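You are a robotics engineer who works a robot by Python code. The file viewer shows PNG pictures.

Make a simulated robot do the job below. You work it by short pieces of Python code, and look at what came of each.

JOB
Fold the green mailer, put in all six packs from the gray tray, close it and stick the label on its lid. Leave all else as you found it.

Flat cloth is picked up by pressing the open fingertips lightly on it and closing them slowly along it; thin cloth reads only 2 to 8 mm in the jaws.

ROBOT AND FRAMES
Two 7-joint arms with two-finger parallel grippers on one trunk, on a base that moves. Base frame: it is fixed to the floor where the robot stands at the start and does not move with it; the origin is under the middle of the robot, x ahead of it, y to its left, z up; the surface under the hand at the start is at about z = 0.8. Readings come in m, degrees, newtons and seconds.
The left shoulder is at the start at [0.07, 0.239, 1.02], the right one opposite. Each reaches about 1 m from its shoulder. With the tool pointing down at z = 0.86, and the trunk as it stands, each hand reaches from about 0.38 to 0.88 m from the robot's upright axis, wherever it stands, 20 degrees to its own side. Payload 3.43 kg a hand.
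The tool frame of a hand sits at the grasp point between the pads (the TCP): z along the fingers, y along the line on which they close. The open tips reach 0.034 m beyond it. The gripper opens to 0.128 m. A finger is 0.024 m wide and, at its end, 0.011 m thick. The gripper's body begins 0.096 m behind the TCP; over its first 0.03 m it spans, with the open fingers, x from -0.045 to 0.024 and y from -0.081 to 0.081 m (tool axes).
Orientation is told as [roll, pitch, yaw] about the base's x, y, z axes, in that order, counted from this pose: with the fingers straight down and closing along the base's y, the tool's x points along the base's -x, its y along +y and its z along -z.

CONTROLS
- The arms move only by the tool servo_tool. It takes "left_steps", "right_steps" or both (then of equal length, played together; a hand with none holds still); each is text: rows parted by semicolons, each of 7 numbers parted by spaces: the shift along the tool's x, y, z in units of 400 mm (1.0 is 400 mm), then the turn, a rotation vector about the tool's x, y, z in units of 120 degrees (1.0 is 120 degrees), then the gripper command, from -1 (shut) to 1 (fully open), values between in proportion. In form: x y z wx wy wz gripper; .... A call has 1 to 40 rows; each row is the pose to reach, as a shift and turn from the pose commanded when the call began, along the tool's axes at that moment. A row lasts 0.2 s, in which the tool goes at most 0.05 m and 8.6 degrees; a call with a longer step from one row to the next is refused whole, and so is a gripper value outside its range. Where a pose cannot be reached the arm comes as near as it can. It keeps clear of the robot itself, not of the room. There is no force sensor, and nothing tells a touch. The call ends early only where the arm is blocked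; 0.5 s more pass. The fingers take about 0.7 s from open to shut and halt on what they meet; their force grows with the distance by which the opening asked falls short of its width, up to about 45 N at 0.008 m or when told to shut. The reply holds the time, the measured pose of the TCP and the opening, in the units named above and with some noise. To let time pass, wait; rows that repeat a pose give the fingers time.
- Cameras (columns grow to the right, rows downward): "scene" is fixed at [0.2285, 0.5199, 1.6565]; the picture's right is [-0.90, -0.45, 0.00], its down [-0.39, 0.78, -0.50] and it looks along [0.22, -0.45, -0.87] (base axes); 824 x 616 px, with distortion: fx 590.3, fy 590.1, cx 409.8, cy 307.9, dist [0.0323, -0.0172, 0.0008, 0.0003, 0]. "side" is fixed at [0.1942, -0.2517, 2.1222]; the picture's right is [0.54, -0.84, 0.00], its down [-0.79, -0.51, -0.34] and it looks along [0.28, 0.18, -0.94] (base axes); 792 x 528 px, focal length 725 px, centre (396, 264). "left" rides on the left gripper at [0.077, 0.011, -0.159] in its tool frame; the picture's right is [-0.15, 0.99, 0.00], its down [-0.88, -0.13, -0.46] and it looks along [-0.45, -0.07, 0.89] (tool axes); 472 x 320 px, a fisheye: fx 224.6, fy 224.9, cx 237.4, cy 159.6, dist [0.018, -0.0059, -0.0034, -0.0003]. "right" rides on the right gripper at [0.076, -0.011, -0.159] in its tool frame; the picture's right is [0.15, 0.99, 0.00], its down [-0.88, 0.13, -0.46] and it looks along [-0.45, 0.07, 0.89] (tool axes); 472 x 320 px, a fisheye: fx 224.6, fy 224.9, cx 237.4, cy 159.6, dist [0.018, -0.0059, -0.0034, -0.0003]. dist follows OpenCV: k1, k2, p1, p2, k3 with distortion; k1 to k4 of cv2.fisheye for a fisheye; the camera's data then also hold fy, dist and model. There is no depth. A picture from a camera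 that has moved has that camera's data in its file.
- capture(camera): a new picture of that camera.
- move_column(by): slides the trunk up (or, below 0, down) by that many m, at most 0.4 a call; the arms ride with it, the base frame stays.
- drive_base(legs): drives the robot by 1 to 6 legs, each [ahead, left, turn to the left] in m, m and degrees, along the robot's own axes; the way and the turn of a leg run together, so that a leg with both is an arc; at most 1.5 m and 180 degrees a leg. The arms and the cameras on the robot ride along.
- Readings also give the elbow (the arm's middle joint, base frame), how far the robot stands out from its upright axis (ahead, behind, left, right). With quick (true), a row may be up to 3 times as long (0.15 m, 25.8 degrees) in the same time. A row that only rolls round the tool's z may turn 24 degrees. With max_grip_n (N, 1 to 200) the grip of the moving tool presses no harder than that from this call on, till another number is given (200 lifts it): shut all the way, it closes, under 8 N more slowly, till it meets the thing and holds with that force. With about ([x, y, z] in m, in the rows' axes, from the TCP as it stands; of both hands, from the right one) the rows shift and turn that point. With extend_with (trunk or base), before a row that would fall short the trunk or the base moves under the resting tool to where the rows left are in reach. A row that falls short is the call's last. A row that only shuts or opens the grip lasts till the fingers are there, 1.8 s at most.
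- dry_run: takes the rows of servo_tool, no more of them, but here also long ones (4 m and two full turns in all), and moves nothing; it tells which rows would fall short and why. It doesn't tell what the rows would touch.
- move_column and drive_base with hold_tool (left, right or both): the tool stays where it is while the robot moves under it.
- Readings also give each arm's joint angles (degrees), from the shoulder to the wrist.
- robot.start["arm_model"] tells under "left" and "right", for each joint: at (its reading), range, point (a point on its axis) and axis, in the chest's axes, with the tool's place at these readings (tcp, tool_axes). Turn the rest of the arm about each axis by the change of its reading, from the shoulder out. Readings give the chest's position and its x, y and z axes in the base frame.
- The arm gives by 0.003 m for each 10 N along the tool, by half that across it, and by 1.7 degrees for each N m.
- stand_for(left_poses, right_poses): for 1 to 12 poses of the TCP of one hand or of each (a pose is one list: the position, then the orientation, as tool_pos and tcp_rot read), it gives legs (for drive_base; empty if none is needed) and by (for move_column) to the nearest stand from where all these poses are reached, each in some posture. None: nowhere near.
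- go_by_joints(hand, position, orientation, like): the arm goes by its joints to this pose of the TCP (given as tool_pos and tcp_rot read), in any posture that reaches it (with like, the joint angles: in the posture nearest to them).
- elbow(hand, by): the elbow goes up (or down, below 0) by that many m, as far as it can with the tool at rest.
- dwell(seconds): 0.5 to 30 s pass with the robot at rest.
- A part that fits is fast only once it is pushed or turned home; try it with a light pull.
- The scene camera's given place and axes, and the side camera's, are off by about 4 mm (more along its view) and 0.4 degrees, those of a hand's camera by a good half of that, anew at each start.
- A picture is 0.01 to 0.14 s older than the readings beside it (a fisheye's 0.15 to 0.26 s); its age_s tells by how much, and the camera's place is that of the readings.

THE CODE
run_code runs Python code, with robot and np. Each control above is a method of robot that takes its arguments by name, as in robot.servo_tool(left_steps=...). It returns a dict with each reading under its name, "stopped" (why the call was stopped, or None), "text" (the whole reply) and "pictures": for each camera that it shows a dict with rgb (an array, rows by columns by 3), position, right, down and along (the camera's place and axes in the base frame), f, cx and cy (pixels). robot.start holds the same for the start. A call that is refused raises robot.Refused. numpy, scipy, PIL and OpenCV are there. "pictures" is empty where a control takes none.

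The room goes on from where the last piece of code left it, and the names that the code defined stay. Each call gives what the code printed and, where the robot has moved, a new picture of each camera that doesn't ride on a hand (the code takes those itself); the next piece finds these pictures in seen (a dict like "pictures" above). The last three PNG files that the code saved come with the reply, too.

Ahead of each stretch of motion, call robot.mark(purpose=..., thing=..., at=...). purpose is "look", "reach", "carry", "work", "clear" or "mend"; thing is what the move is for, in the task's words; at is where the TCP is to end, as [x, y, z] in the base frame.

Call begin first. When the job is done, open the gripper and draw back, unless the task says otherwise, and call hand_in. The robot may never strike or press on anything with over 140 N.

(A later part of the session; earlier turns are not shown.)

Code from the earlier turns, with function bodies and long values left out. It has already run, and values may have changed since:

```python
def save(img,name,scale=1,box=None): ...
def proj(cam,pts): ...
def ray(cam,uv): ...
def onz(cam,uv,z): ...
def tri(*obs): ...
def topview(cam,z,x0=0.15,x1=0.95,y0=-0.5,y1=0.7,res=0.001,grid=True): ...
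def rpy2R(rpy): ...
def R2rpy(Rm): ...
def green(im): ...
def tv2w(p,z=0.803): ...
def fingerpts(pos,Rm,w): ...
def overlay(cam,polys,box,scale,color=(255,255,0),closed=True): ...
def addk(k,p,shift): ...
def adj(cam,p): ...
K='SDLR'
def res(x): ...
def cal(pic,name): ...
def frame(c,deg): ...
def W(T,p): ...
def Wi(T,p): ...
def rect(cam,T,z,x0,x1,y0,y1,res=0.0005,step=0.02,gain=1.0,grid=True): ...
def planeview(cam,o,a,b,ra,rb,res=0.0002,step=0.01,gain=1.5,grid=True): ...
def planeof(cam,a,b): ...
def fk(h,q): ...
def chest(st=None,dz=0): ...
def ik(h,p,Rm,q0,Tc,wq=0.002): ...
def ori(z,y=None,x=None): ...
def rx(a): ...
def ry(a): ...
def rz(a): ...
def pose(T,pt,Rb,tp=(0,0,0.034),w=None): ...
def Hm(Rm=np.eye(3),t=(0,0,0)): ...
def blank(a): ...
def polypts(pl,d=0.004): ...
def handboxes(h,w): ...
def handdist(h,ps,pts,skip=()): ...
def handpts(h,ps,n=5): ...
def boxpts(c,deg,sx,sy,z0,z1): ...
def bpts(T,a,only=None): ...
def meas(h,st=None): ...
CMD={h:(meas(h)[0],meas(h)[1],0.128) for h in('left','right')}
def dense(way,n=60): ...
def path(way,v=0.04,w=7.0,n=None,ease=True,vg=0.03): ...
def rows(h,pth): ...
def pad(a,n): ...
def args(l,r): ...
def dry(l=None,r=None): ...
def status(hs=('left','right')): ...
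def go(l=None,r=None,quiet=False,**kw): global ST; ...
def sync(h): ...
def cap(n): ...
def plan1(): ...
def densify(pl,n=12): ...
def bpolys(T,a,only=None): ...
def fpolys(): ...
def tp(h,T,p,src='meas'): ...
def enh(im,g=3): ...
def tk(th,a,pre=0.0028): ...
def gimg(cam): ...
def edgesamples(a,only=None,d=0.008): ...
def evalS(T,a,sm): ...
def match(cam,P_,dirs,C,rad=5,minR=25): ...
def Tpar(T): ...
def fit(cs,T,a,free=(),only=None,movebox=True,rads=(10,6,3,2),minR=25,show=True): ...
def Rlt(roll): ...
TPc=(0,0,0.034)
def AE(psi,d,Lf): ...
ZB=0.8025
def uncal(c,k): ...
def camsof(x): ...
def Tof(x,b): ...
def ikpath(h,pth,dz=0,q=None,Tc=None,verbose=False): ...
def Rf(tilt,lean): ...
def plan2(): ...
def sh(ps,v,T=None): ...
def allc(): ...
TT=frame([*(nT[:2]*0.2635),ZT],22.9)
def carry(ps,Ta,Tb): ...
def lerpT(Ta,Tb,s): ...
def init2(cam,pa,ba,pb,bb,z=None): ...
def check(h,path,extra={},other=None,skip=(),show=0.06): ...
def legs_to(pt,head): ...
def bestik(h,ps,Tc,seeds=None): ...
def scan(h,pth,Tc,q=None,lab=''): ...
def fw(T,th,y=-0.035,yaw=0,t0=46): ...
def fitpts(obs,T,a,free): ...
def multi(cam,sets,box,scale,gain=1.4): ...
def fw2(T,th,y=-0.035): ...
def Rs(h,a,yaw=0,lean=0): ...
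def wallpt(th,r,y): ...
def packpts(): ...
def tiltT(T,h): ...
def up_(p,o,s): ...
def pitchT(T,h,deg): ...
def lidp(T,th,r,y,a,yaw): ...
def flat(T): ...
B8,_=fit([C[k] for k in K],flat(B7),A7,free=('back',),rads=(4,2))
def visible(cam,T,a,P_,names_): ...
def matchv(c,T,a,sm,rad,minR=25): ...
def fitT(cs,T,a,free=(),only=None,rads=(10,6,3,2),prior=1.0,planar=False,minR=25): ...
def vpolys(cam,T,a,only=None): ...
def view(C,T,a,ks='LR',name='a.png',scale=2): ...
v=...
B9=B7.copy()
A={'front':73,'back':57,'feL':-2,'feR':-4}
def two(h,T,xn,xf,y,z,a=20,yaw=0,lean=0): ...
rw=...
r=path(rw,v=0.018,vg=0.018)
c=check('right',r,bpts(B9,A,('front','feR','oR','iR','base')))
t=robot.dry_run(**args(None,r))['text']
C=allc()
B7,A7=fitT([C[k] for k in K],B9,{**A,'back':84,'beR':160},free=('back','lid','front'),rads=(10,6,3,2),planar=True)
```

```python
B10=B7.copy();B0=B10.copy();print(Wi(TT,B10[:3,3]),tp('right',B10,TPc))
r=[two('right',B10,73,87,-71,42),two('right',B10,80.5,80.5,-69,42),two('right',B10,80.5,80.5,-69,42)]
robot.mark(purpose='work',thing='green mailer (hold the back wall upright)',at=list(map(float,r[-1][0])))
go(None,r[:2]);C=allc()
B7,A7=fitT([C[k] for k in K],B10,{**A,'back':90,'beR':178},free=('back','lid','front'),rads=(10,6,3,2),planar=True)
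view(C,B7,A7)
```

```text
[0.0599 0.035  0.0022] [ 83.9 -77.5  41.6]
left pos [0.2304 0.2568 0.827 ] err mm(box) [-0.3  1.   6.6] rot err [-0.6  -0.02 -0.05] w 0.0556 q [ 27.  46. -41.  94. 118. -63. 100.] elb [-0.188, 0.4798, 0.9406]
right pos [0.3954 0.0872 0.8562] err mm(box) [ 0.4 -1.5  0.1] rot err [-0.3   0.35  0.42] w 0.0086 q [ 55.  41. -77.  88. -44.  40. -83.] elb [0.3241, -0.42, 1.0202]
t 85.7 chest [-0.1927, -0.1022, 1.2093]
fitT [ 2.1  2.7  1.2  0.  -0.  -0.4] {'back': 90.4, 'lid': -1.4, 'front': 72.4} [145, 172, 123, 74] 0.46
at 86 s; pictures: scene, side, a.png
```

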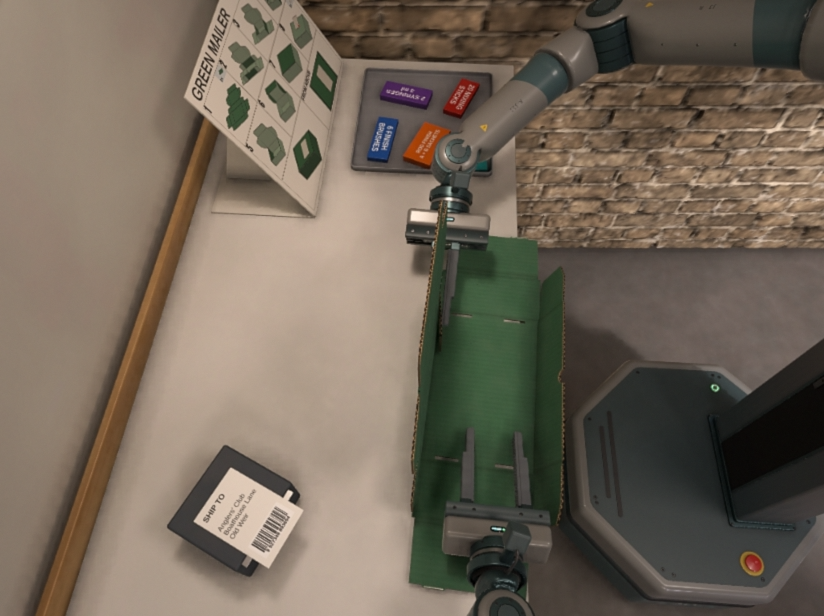

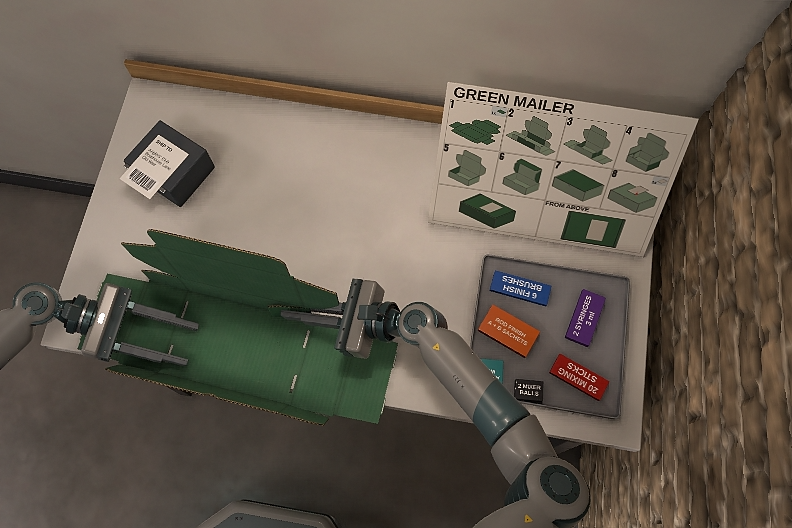

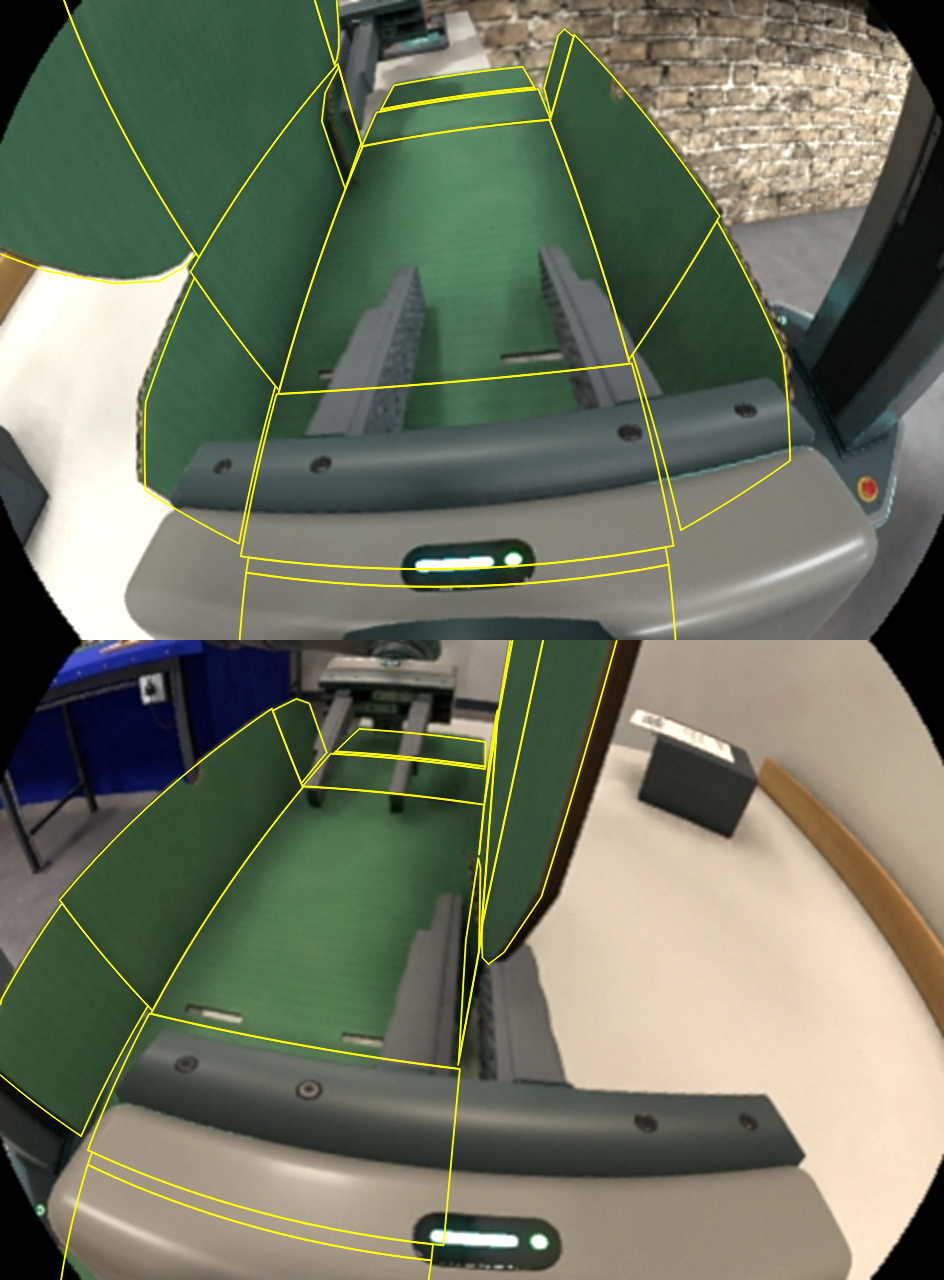

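```python
B10=B7.copy();B0=B10.copy();A={'front':73,'back':90,'feL':-2,'feR':-4,'beR':174}
def one(h,T,x,y,z,a=20,w=0.0,yaw=0): return pose(T,(x/1000,y/1000,z/1000),Rs(h,a,yaw),TPc,w)
print(tp('left',B10,TPc))
lw=[CMD['left'],sh(CMD['left'],(0.002,0.006,0.016)),one('left',B10,0,165,34,21,0.02),one('left',B10,52,218,40),one('left',B10,98,214,40),one('left',B10,103,186,40)]
l=path(lw,v=0.035);c=check('left',l,bpts(B10,A));t=robot.dry_run(**args(l,None))['text'];print(t,len(l))
assert t.startswith('every') and c['beL'][0]>0.003 and c['feL'][0]>0.003
robot.mark(purpose='reach',thing='green mailer (left back ear)',at=list(map(float,l[-1][0])))
go(l);C=allc()
B7,A7=fitT([C[k] for k in K],B10,A,free=('back','lid','front'),rads=(10,6,3,2),planar=True)
view(C,B7,A7)
```

```text
[-19.6  78.   12.1]
left {'table': (0.0123, '', 0), 'base': (0.0101, 'f-', 0), 'front': (0.0246, 'f+u', 0), 'back': (0.0557, 'f-u', 0), 'feL': (0.0052, 'body', 0), 'beL': (0.01, 'f+', 8), 'flL': (0.0461, 'body', 0), 'oL': (0.019, 'f-', 1), 'sL': (0.0269, 'f+', 4), 'iL': (0.0278, 'f+', 4)}
every row is in reach 9
left pos [0.3083 0.4102 0.8548] err mm(box) [ 0.  11.1  0.7] rot err [ 0.4   0.24 -0.18] w 0.0002 q [ 46.  38. -39.  54. 122. -90.  85.] elb [-0.0712, 0.4768, 0.9872]
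right pos [0.3977 0.0849 0.8558] err mm(box) [ 1.9 -4.5 -0.3] rot err [-0.2  -0.04 -0.31] w 0.0084 q [ 55.  42. -76.  88. -44.  39. -83.] elb [0.3272, -0.4243, 1.0207]
t 88.0 chest [-0.1912, -0.1001, 1.21]
fitT [ 4.3 -0.6  0.   0.3  0.5 -1.3] {'back': 91.6, 'lid': -2.0, 'front': 71.5} [164, 194, 145, 98] 0.47
at 88 s; pictures: scene, side, a.png
```

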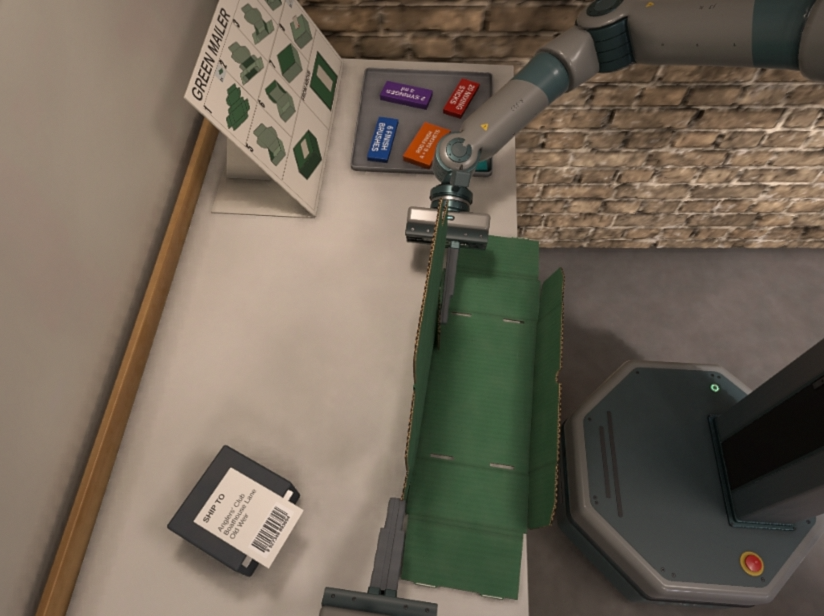

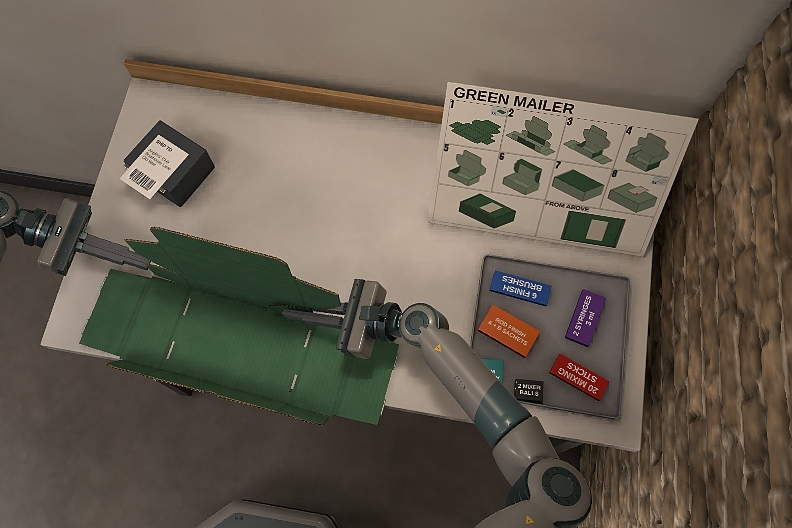

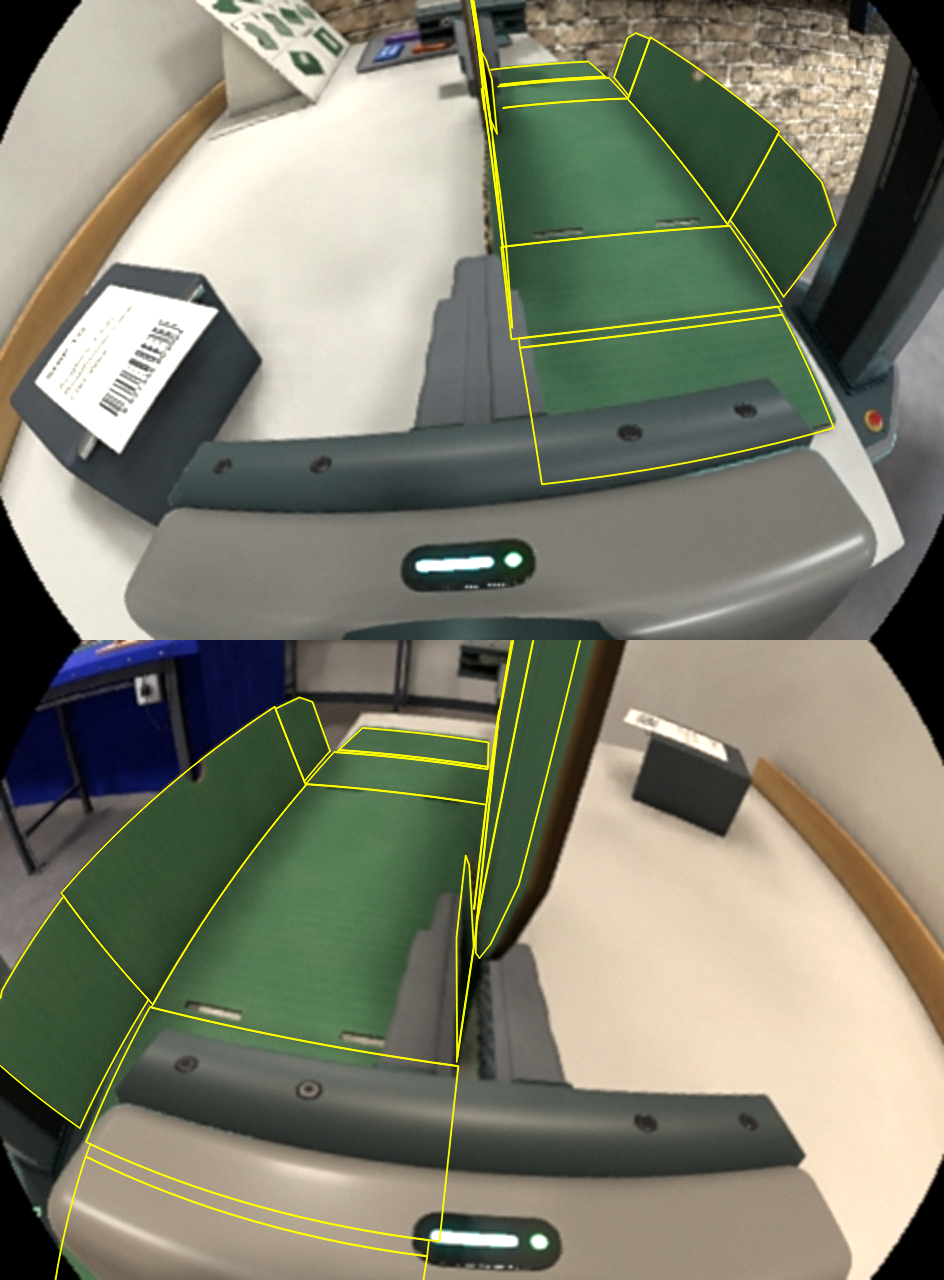

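```python
l=[one('left',B10,104,203,40),one('left',B10,112,212,40),one('left',B10,120,207,40)]
robot.mark(purpose='mend',thing='green mailer (left back ear)',at=list(map(float,l[-1][0])))
go(l);C=allc()
B7,A7=fitT([C[k] for k in K],B7,A,free=('back','lid','front','beL'),rads=(6,3,2),planar=True);print(tp('left',B7,TPc),tp('right',B7,TPc))
view(C,B7,A7)
```

```text
left pos [0.3215 0.4264 0.8548] err mm(box) [0.8 1.1 0.7] rot err [-0.1   0.14 -0.3 ] w 0.0002 q [ 50.  35. -40.  46. 120. -93.  82.] elb [-0.0445, 0.4693, 0.9962]
right pos [0.3958 0.0887 0.8553] err mm(box) [ 1.3 -0.2 -0.8] rot err [-0.2  -0.04 -0.11] w 0.0084 q [ 55.  41. -77.  88. -44.  39. -83.] elb [0.3282, -0.4192, 1.0169]
t 89.2 chest [-0.1909, -0.1003, 1.21]
fitT [0.6 5.8 0.  0.2 1.5 0.4] {'back': 93.2, 'lid': -2.4, 'front': 69.3, 'beL': 0.2} [162, 201, 181, 82] 0.5
[112.5 204.7  40.7] [ 76.5 -75.4  41.1]
at 89 s; pictures: scene, side, a.png
```

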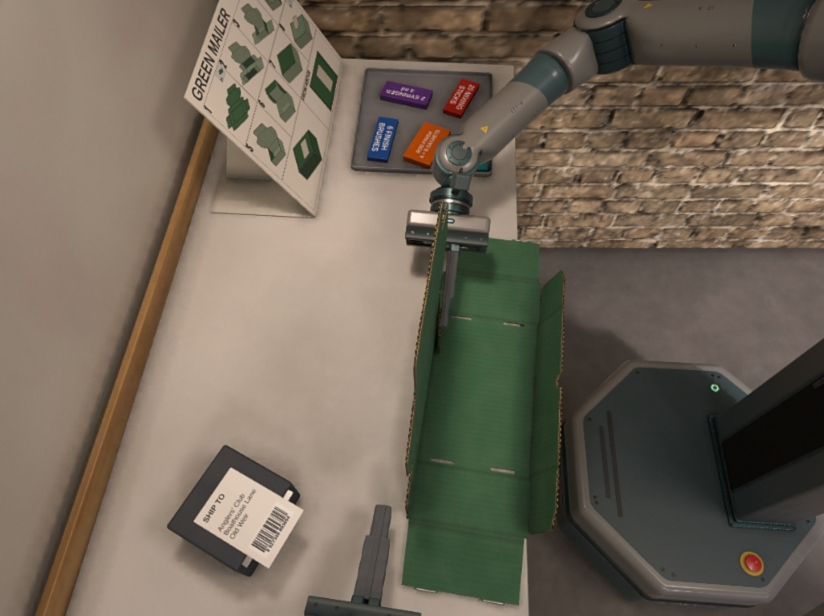

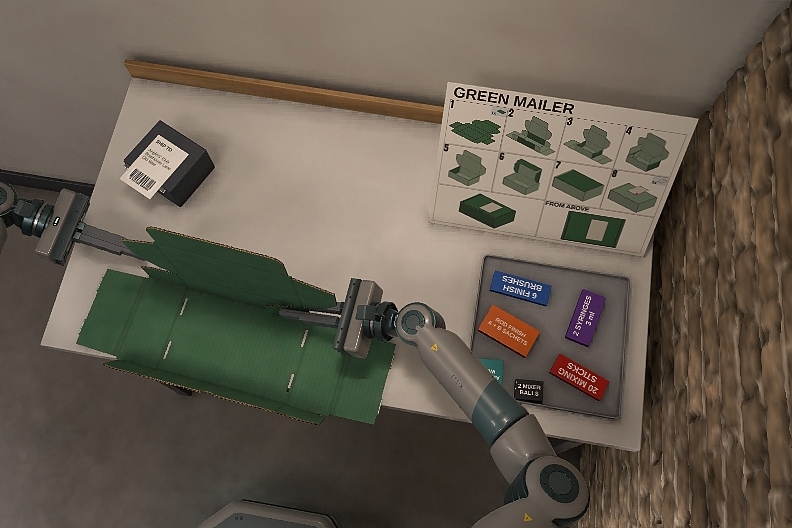

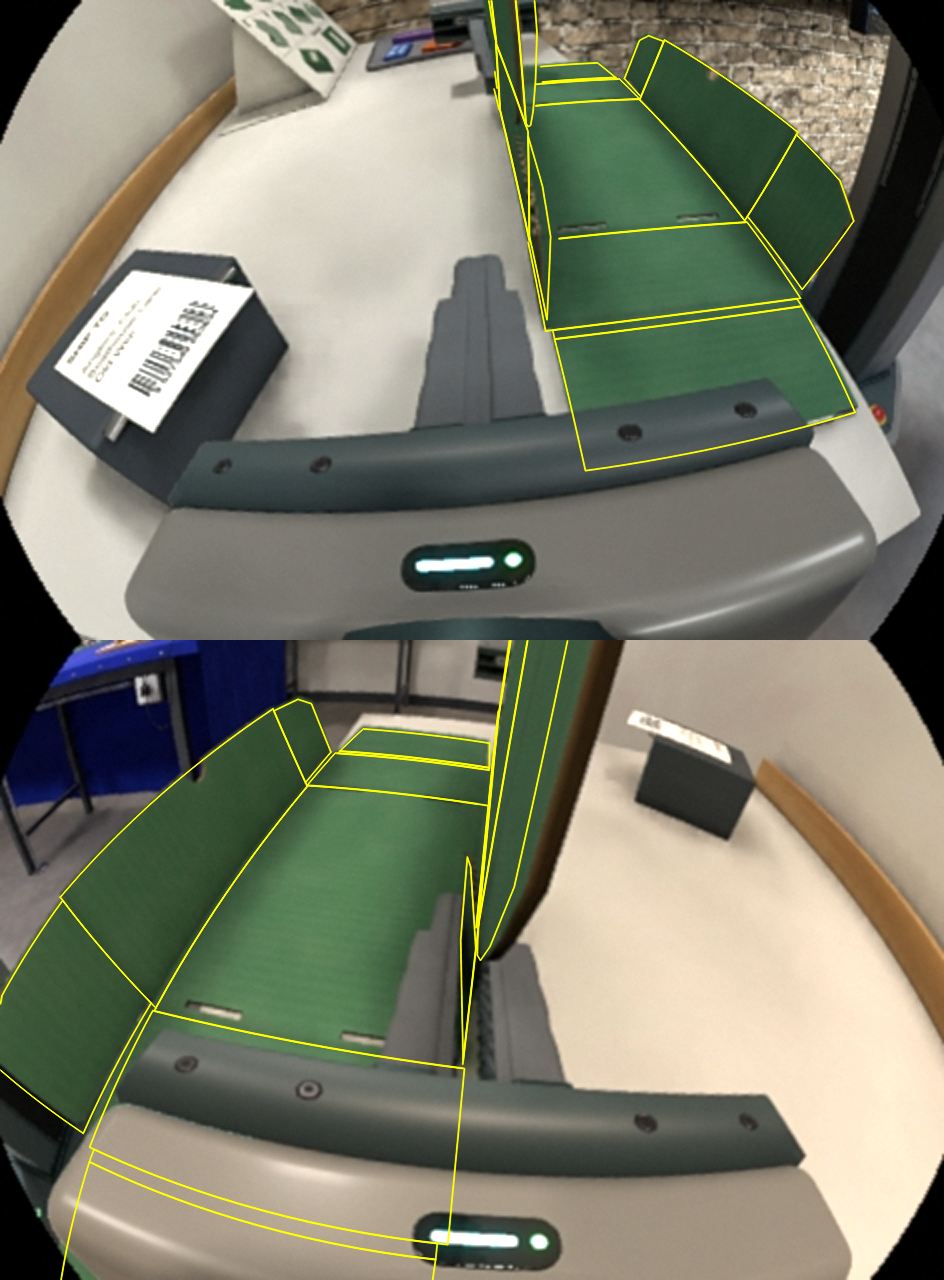

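```python
import inspect
C=allc()
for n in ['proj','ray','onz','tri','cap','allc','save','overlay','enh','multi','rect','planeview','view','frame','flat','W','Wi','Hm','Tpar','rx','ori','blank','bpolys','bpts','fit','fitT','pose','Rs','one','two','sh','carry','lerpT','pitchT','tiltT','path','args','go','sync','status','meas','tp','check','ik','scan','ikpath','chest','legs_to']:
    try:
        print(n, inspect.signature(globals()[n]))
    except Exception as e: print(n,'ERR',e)
status()
print(A, Tpar(B7))
view(C,B7,A,'SDLR','v.png')
```

```text
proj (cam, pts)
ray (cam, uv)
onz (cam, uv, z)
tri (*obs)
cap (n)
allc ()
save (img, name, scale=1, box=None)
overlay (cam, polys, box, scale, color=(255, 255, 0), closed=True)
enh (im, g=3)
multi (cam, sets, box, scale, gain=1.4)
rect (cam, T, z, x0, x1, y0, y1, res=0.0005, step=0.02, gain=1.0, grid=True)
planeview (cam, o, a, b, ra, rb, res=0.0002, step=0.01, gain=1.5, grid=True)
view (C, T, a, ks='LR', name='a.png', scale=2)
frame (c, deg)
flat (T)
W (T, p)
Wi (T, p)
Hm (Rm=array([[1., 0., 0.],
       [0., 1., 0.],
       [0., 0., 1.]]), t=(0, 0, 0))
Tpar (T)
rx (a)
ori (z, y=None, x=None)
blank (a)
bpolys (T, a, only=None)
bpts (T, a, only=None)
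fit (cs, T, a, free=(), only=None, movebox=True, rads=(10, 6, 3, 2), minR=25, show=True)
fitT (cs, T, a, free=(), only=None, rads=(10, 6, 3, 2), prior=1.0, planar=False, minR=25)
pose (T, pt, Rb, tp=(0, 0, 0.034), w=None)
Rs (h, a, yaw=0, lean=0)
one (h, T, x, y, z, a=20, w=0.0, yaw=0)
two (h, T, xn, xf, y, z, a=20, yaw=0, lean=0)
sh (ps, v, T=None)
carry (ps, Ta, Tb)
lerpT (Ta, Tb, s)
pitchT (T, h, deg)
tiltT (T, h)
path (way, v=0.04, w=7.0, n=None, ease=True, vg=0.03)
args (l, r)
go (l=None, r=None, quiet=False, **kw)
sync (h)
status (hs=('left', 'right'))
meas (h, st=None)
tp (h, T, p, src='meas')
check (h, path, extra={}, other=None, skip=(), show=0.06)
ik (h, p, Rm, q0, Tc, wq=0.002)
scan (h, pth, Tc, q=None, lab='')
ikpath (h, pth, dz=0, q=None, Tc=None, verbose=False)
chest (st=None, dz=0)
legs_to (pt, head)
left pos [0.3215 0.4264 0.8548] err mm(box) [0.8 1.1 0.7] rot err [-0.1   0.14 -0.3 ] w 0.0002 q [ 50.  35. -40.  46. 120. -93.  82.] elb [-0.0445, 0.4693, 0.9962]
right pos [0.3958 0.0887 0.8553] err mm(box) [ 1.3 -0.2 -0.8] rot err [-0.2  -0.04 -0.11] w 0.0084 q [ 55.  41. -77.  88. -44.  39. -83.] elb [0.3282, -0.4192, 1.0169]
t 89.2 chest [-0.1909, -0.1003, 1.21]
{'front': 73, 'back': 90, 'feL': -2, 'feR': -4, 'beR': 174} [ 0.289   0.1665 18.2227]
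at 89 s; pictures: none, as the robot has not moved
```

```python
save(C['S']['rgb'],'s.png',1.5); save(C['D']['rgb'],'d.png',1.5)
view(C,B7,A,'LR','v.png')
```

```text
at 89 s; pictures: s.png, d.png, v.png
```

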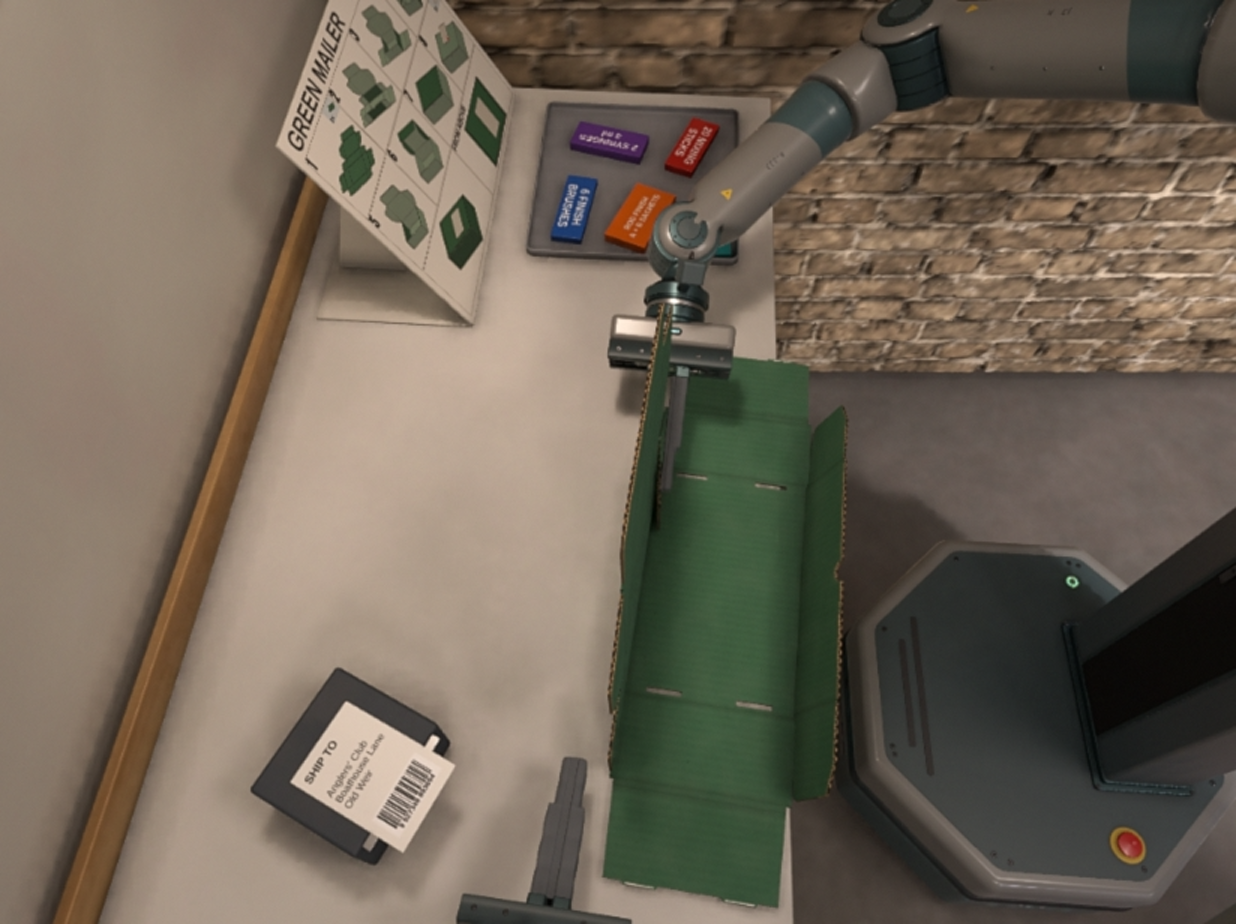

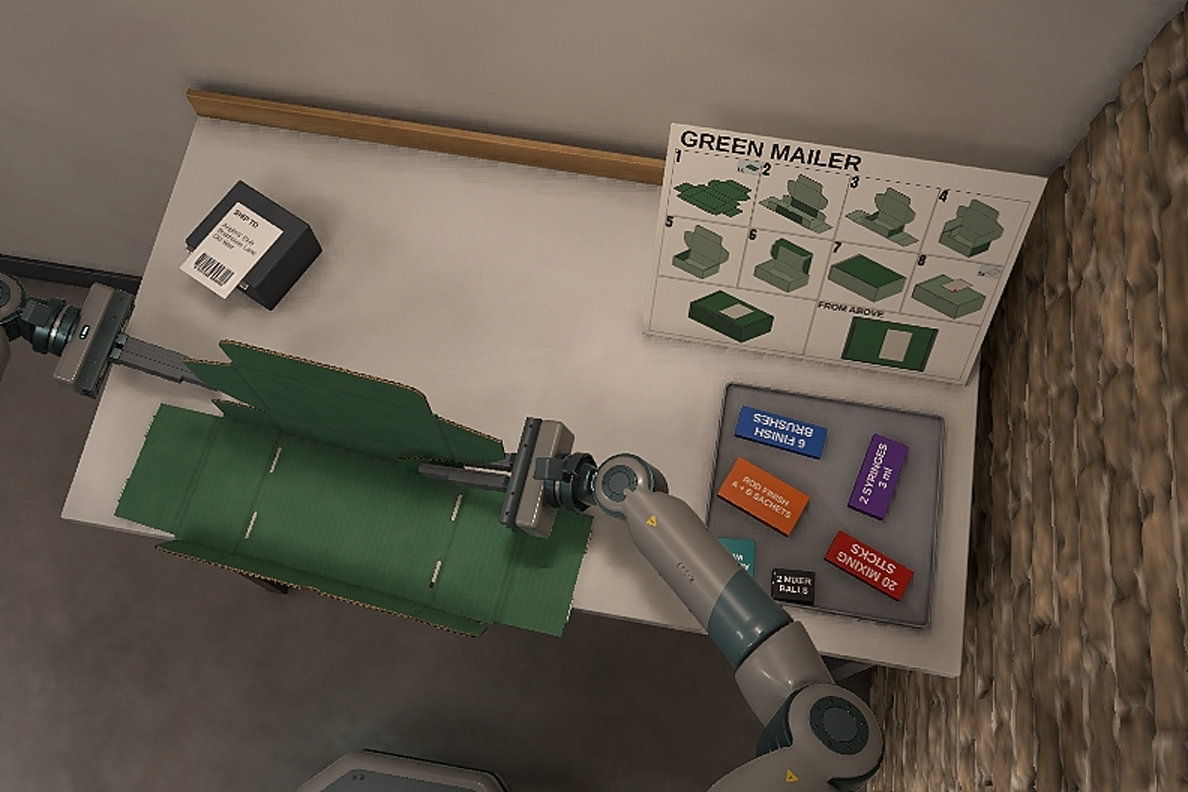

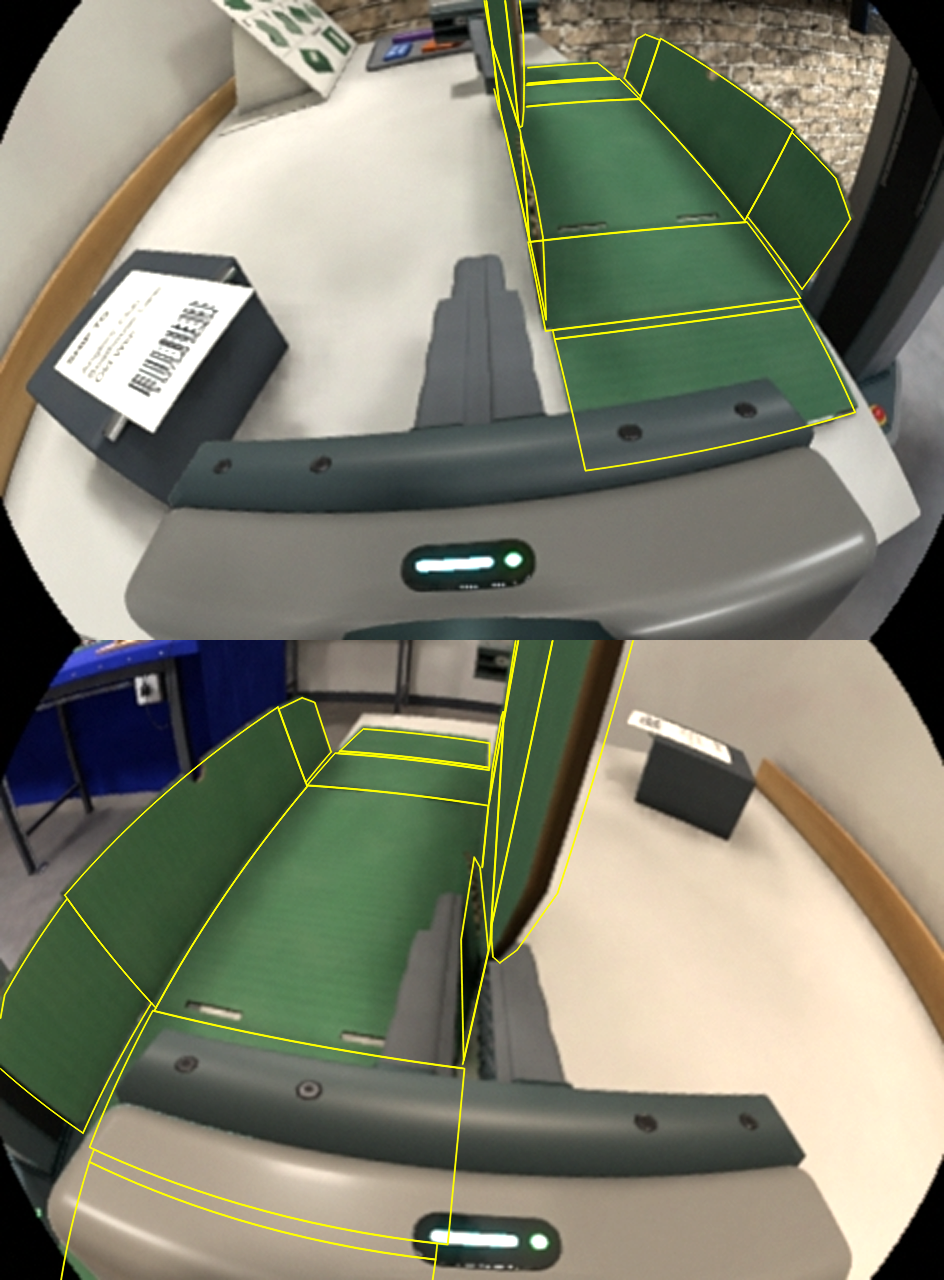

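```python
B8,A8=fitT([C[k] for k in 'SDLR'],flat(B7),A,free=('front','back','feL','feR'),planar=True)
print(Tpar(B8),Tpar(B7))
T=B8
wp=[(100,184),(65,178),(42,158),(28,134),(16,113),(25,90),(43,76)]
way=[CMD['left']]+[one('left',T,x,y,40) for x,y in wp]
pl=path(way,v=0.02)
print(len(pl))
ex={k:bpts(T,A8,only=[k]) for k in ['lid','flL','back','front','feL','oL','iL','base']}
check('left',pl,ex,other=[CMD['right']])
print(robot.dry_run(**args(pl,None))['text'])
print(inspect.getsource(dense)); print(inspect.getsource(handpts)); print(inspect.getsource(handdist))
```

```text
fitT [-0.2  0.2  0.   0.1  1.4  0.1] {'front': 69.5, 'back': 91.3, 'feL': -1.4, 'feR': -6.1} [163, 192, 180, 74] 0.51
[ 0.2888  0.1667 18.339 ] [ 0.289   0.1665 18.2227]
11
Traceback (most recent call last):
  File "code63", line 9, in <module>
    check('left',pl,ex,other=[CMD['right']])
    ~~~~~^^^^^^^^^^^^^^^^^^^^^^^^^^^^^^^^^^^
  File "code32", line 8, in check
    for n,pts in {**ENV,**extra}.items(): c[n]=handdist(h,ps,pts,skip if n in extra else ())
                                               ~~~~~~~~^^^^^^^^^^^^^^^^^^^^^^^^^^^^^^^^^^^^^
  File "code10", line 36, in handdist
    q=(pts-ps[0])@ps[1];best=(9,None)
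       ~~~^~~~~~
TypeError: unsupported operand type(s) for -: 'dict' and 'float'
at 89 s; pictures: none, as the robot has not moved
```

```python
ex=bpts(T,A8,only=['lid','flL','back','front','feL','oL','iL','base'])
check('left',pl,ex,other=[CMD['right']])
print(robot.dry_run(**args(pl,None))['text'])
```

```text
left {'table': (0.0309, '', 0), 'label': (0.0523, 'body', 0), 'base': (0.0287, 'f+', 7), 'back': (0.0204, 'f-u', 10), 'lid': (0.0231, 'f-u', 10), 'feL': (0.0484, 'body', 8), 'flL': (0.0232, 'f-u', 10), 'oL': (0.0287, 'f+', 1), 'iL': (0.0361, 'f+', 1)}
every row is in reach
at 89 s; pictures: scene, side
```

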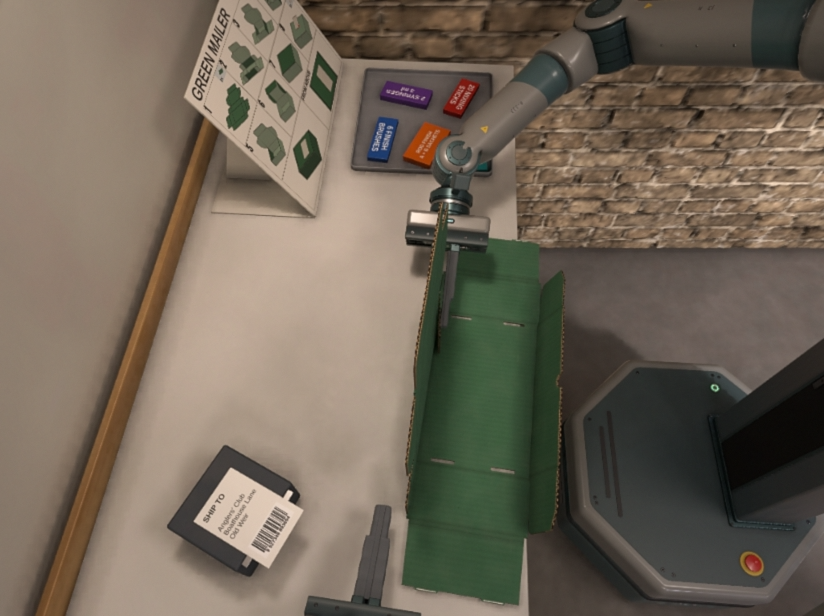

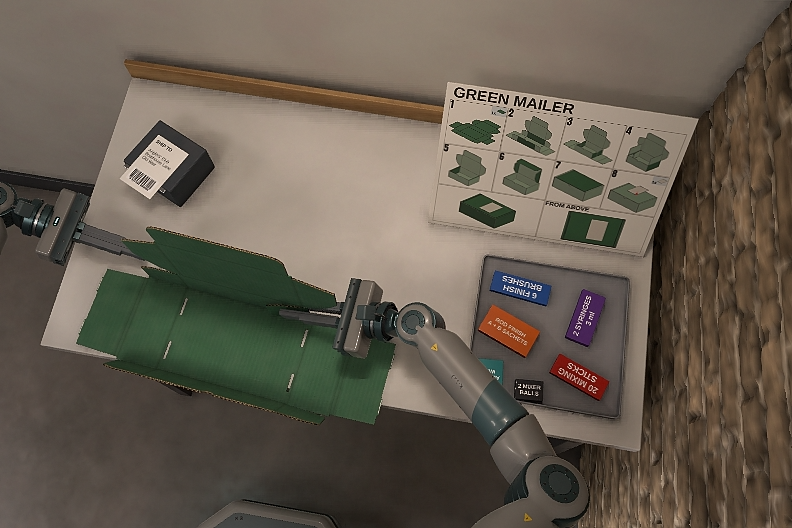

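```python
way=[CMD['left']]+[one('left',T,x,y,40) for x,y in [(101,184),(65,178),(42,158)]]
robot.mark(purpose='work',thing='green mailer, left back ear',at=list(way[-1][0]))
go(path(way,v=0.018),None)
C=allc()
B9,A9=fitT([C[k] for k in 'SDLR'],B8,{**A8,'beL':45},free=('front','back','beL'),planar=True)
view(C,B9,A9,'LR','v.png')
```

```text
left pos [0.2683 0.3621 0.8539] err mm(box) [ 0.1  2.  -0.2] rot err [0.   0.14 0.19] w 0.0002 q [ 38.  43. -38.  72. 123. -82.  91.] elb [-0.1318, 0.4881, 0.9693]
right pos [0.3946 0.0904 0.8556] err mm(box) [ 0.7  1.8 -0.5] rot err [-0.    0.03  0.38] w 0.0084 q [ 55.  41. -77.  88. -44.  39. -83.] elb [0.3269, -0.4178, 1.0176]
t 91.6 chest [-0.1915, -0.1004, 1.2104]
fitT [-4.2 -0.5  0.   0.   0.8  0.5] {'front': 71.6, 'back': 90.4, 'beL': 54.2} [148, 186, 124, 65] 0.53
at 92 s; pictures: scene, side, v.png
```

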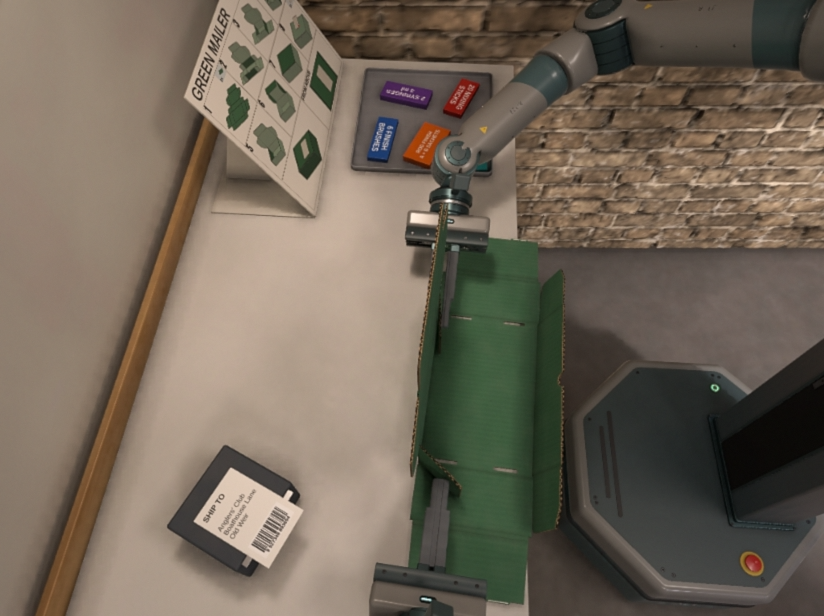

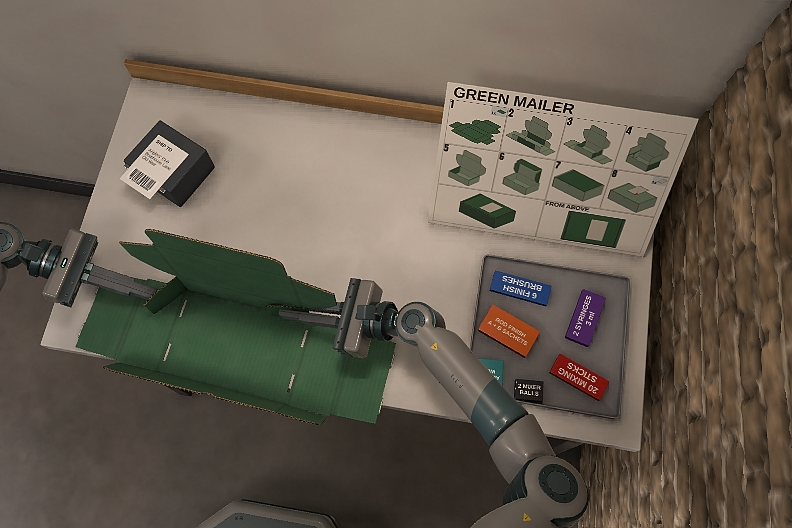

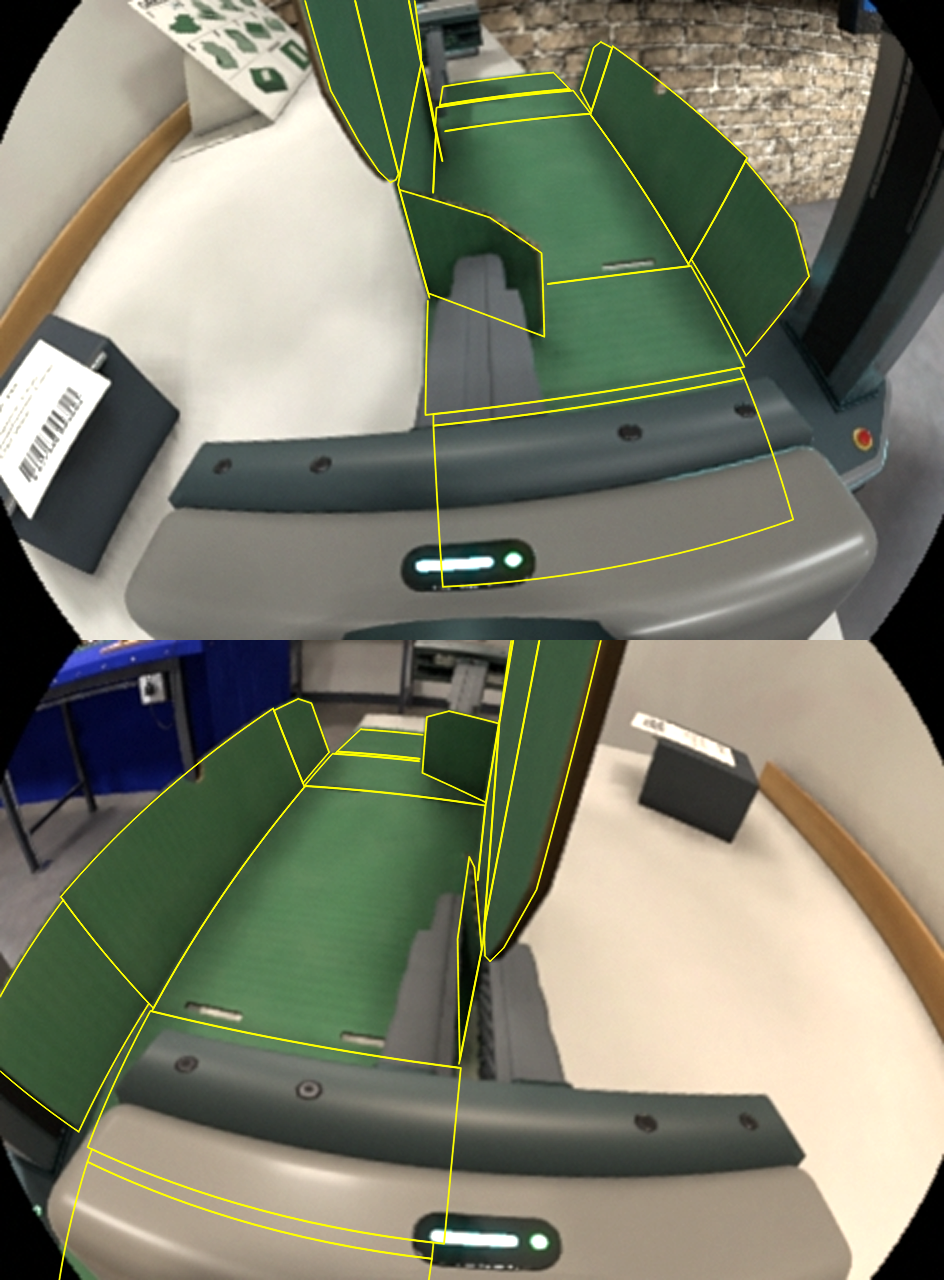

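```python
T=B9
way=[CMD['left']]+[one('left',T,x,y,40) for x,y in [(29,134),(18,113),(26,91),(42,76),(54,70)]]
pl=path(way,v=0.025)
check('left',pl,bpts(T,A9,only=['lid','flL','back','front','feL','oL','iL','base']),other=[CMD['right']])
robot.mark(purpose='work',thing='green mailer, left back ear',at=list(way[-1][0]))
go(pl,None)
C=allc()
B11,A11=fitT([C[k] for k in 'SDLR'],B9,{**A9,'beL':162},free=('front','back','beL'),planar=True)
view(C,B11,A11,'LR','v.png')
```

```text
left {'table': (0.0309, '', 0), 'base': (0.0287, 'f+', 2), 'back': (0.0105, 'f-u', 5), 'lid': (0.0139, 'f-u', 5), 'feL': (0.0489, 'body', 3), 'flL': (0.0141, 'f-u', 5), 'oL': (0.0287, 'f+', 0), 'iL': (0.0422, 'body', 0)}
left pos [0.3022 0.2793 0.8545] err mm(box) [-0.8  0.8  0.4] rot err [0.   0.21 0.03] w 0.0002 q [ 38.  39. -42.  80. 119. -72.  98.] elb [-0.1088, 0.4667, 0.9495]
right pos [0.3963 0.0896 0.855 ] err mm(box) [ 2.1  0.4 -1.1] rot err [-0.1   0.03 -0.12] w 0.0084 q [ 56.  41. -78.  88. -43.  38. -84.] elb [0.3286, -0.4169, 1.0224]
t 93.4 chest [-0.1912, -0.1005, 1.2092]
fitT [ 2.9  0.   0.   0.1  1.2 -0.7] {'front': 71.0, 'back': 90.8, 'beL': 167.6} [142, 180, 109, 62] 0.49
at 93 s; pictures: scene, side, v.png
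```

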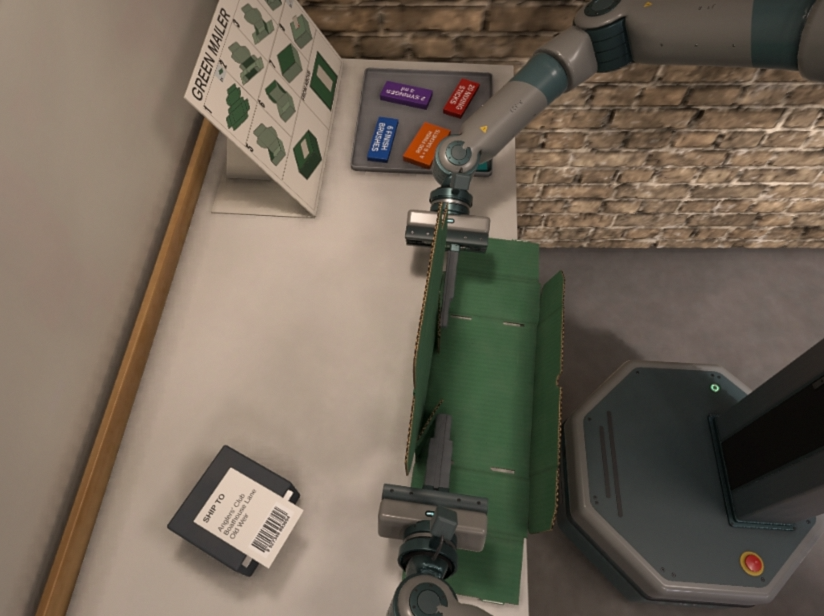

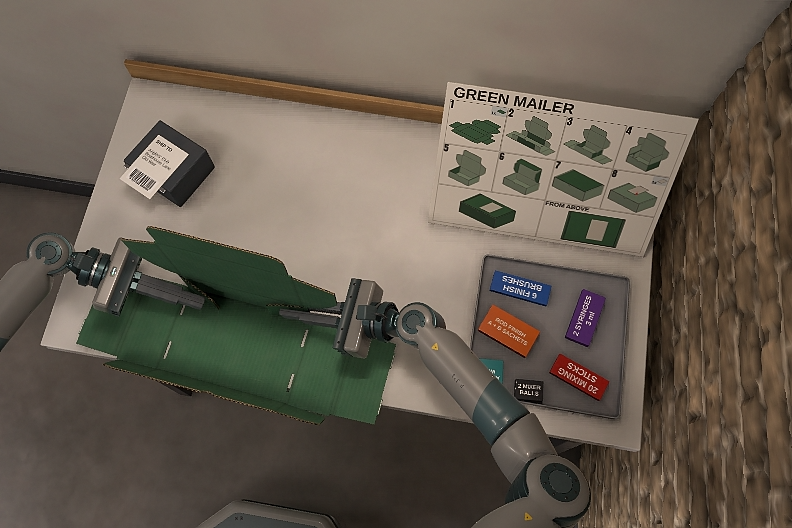

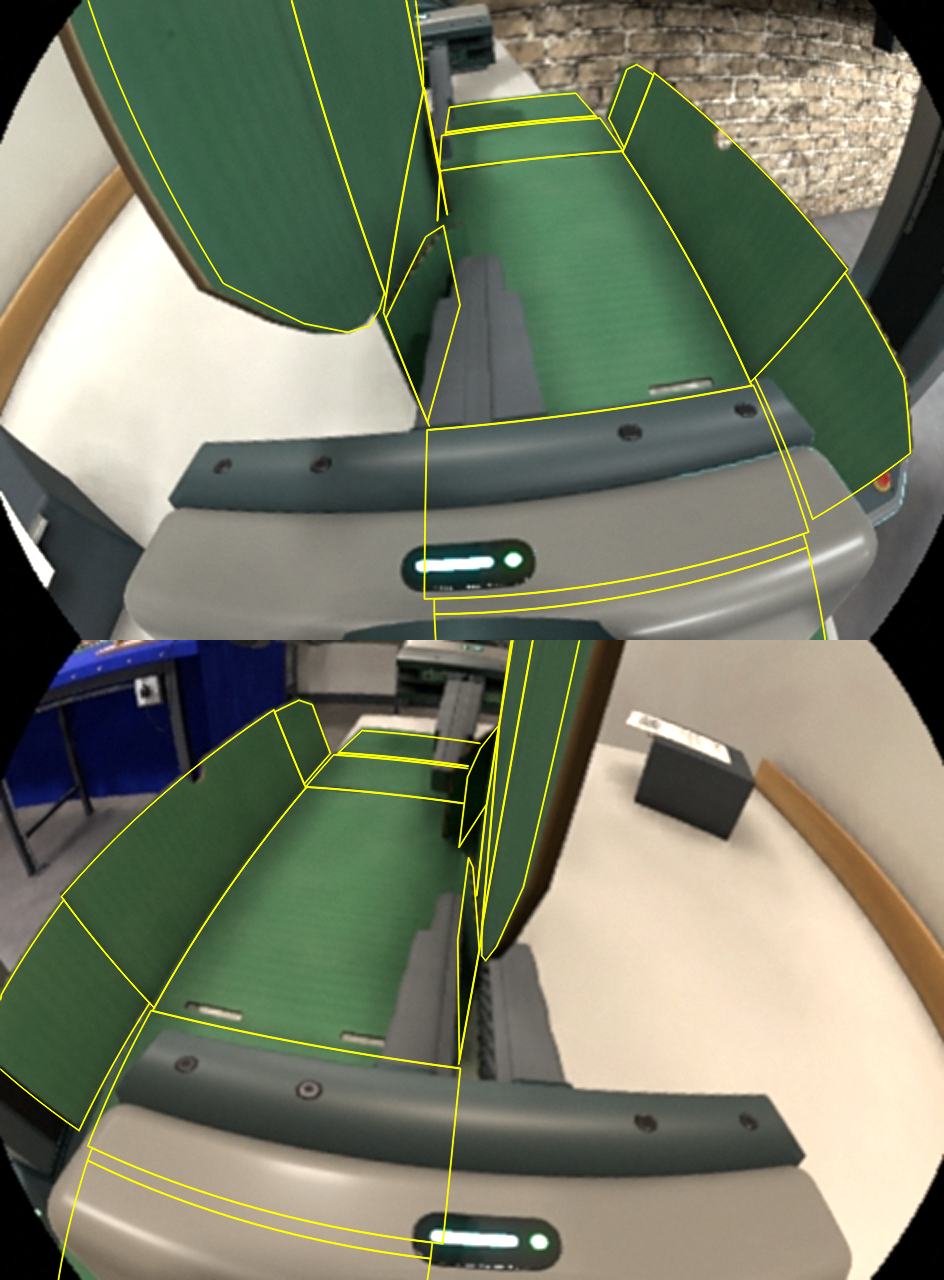

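```python
T=B11
way=[CMD['left'],one('left',T,40,80,40),one('left',T,25,108,40),one('left',T,8,160,39),one('left',T,-45,213,35,w=0.012),two('left',T,-140,-102,222,29),two('left',T,-174,-115,208,27)]
pl=path(way,v=0.04)
a_={**A11,'beL':88}
check('left',pl,bpts(T,a_,only=['lid','flL','back','front','feL','oL','iL','base']),other=[CMD['right']])
print(len(pl),robot.dry_run(**args(pl,None))['text'])
way2=[way[-1],two('left',T,-172,-112,190,27),two('left',T,-152,-92,188,27),two('left',T,-134,-72,186,28),two('left',T,-126,-56,166,34),two('left',T,-122,-48,138,42),two('left',T,-112,-48,110,44),two('left',T,-98,-54,86,44),two('left',T,-91,-62,73,42)]
pl2=path(way2,v=0.022)
check('left',pl2,bpts(T,a_,only=['lid','flL','back','front','beL','oL','iL','base']),other=[CMD['right']])
ikpath('left',pl+pl2,verbose=False)
```

```text
left {'table': (0.0188, '', 7), 'base': (0.0287, 'f+', 0), 'back': (0.0276, 'f-u', 0), 'lid': (0.031, 'f-u', 0), 'feL': (0.0081, 'f-', 8), 'flL': (0.031, 'f-u', 0), 'oL': (0.0253, 'f-', 4), 'iL': (0.0195, 'f-', 6)}
9 every row is in reach
left {'table': (0.0179, '', 1), 'base': (0.0307, 'f-', 9), 'front': (-0.007, 'f+u', 9), 'beL': (0.0398, 'f-u', 7), 'oL': (0.0161, 'f-', 2), 'iL': (0.022, 'f-', 2)}
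left dz 0 err 0.0 margins [ 76.  63. 106.  41.  30.  34.  71.] elbow zmin 0.952 last q [ 24.  51. -39. 103. 121. -63. 101.]
at 93 s; pictures: scene, side
```

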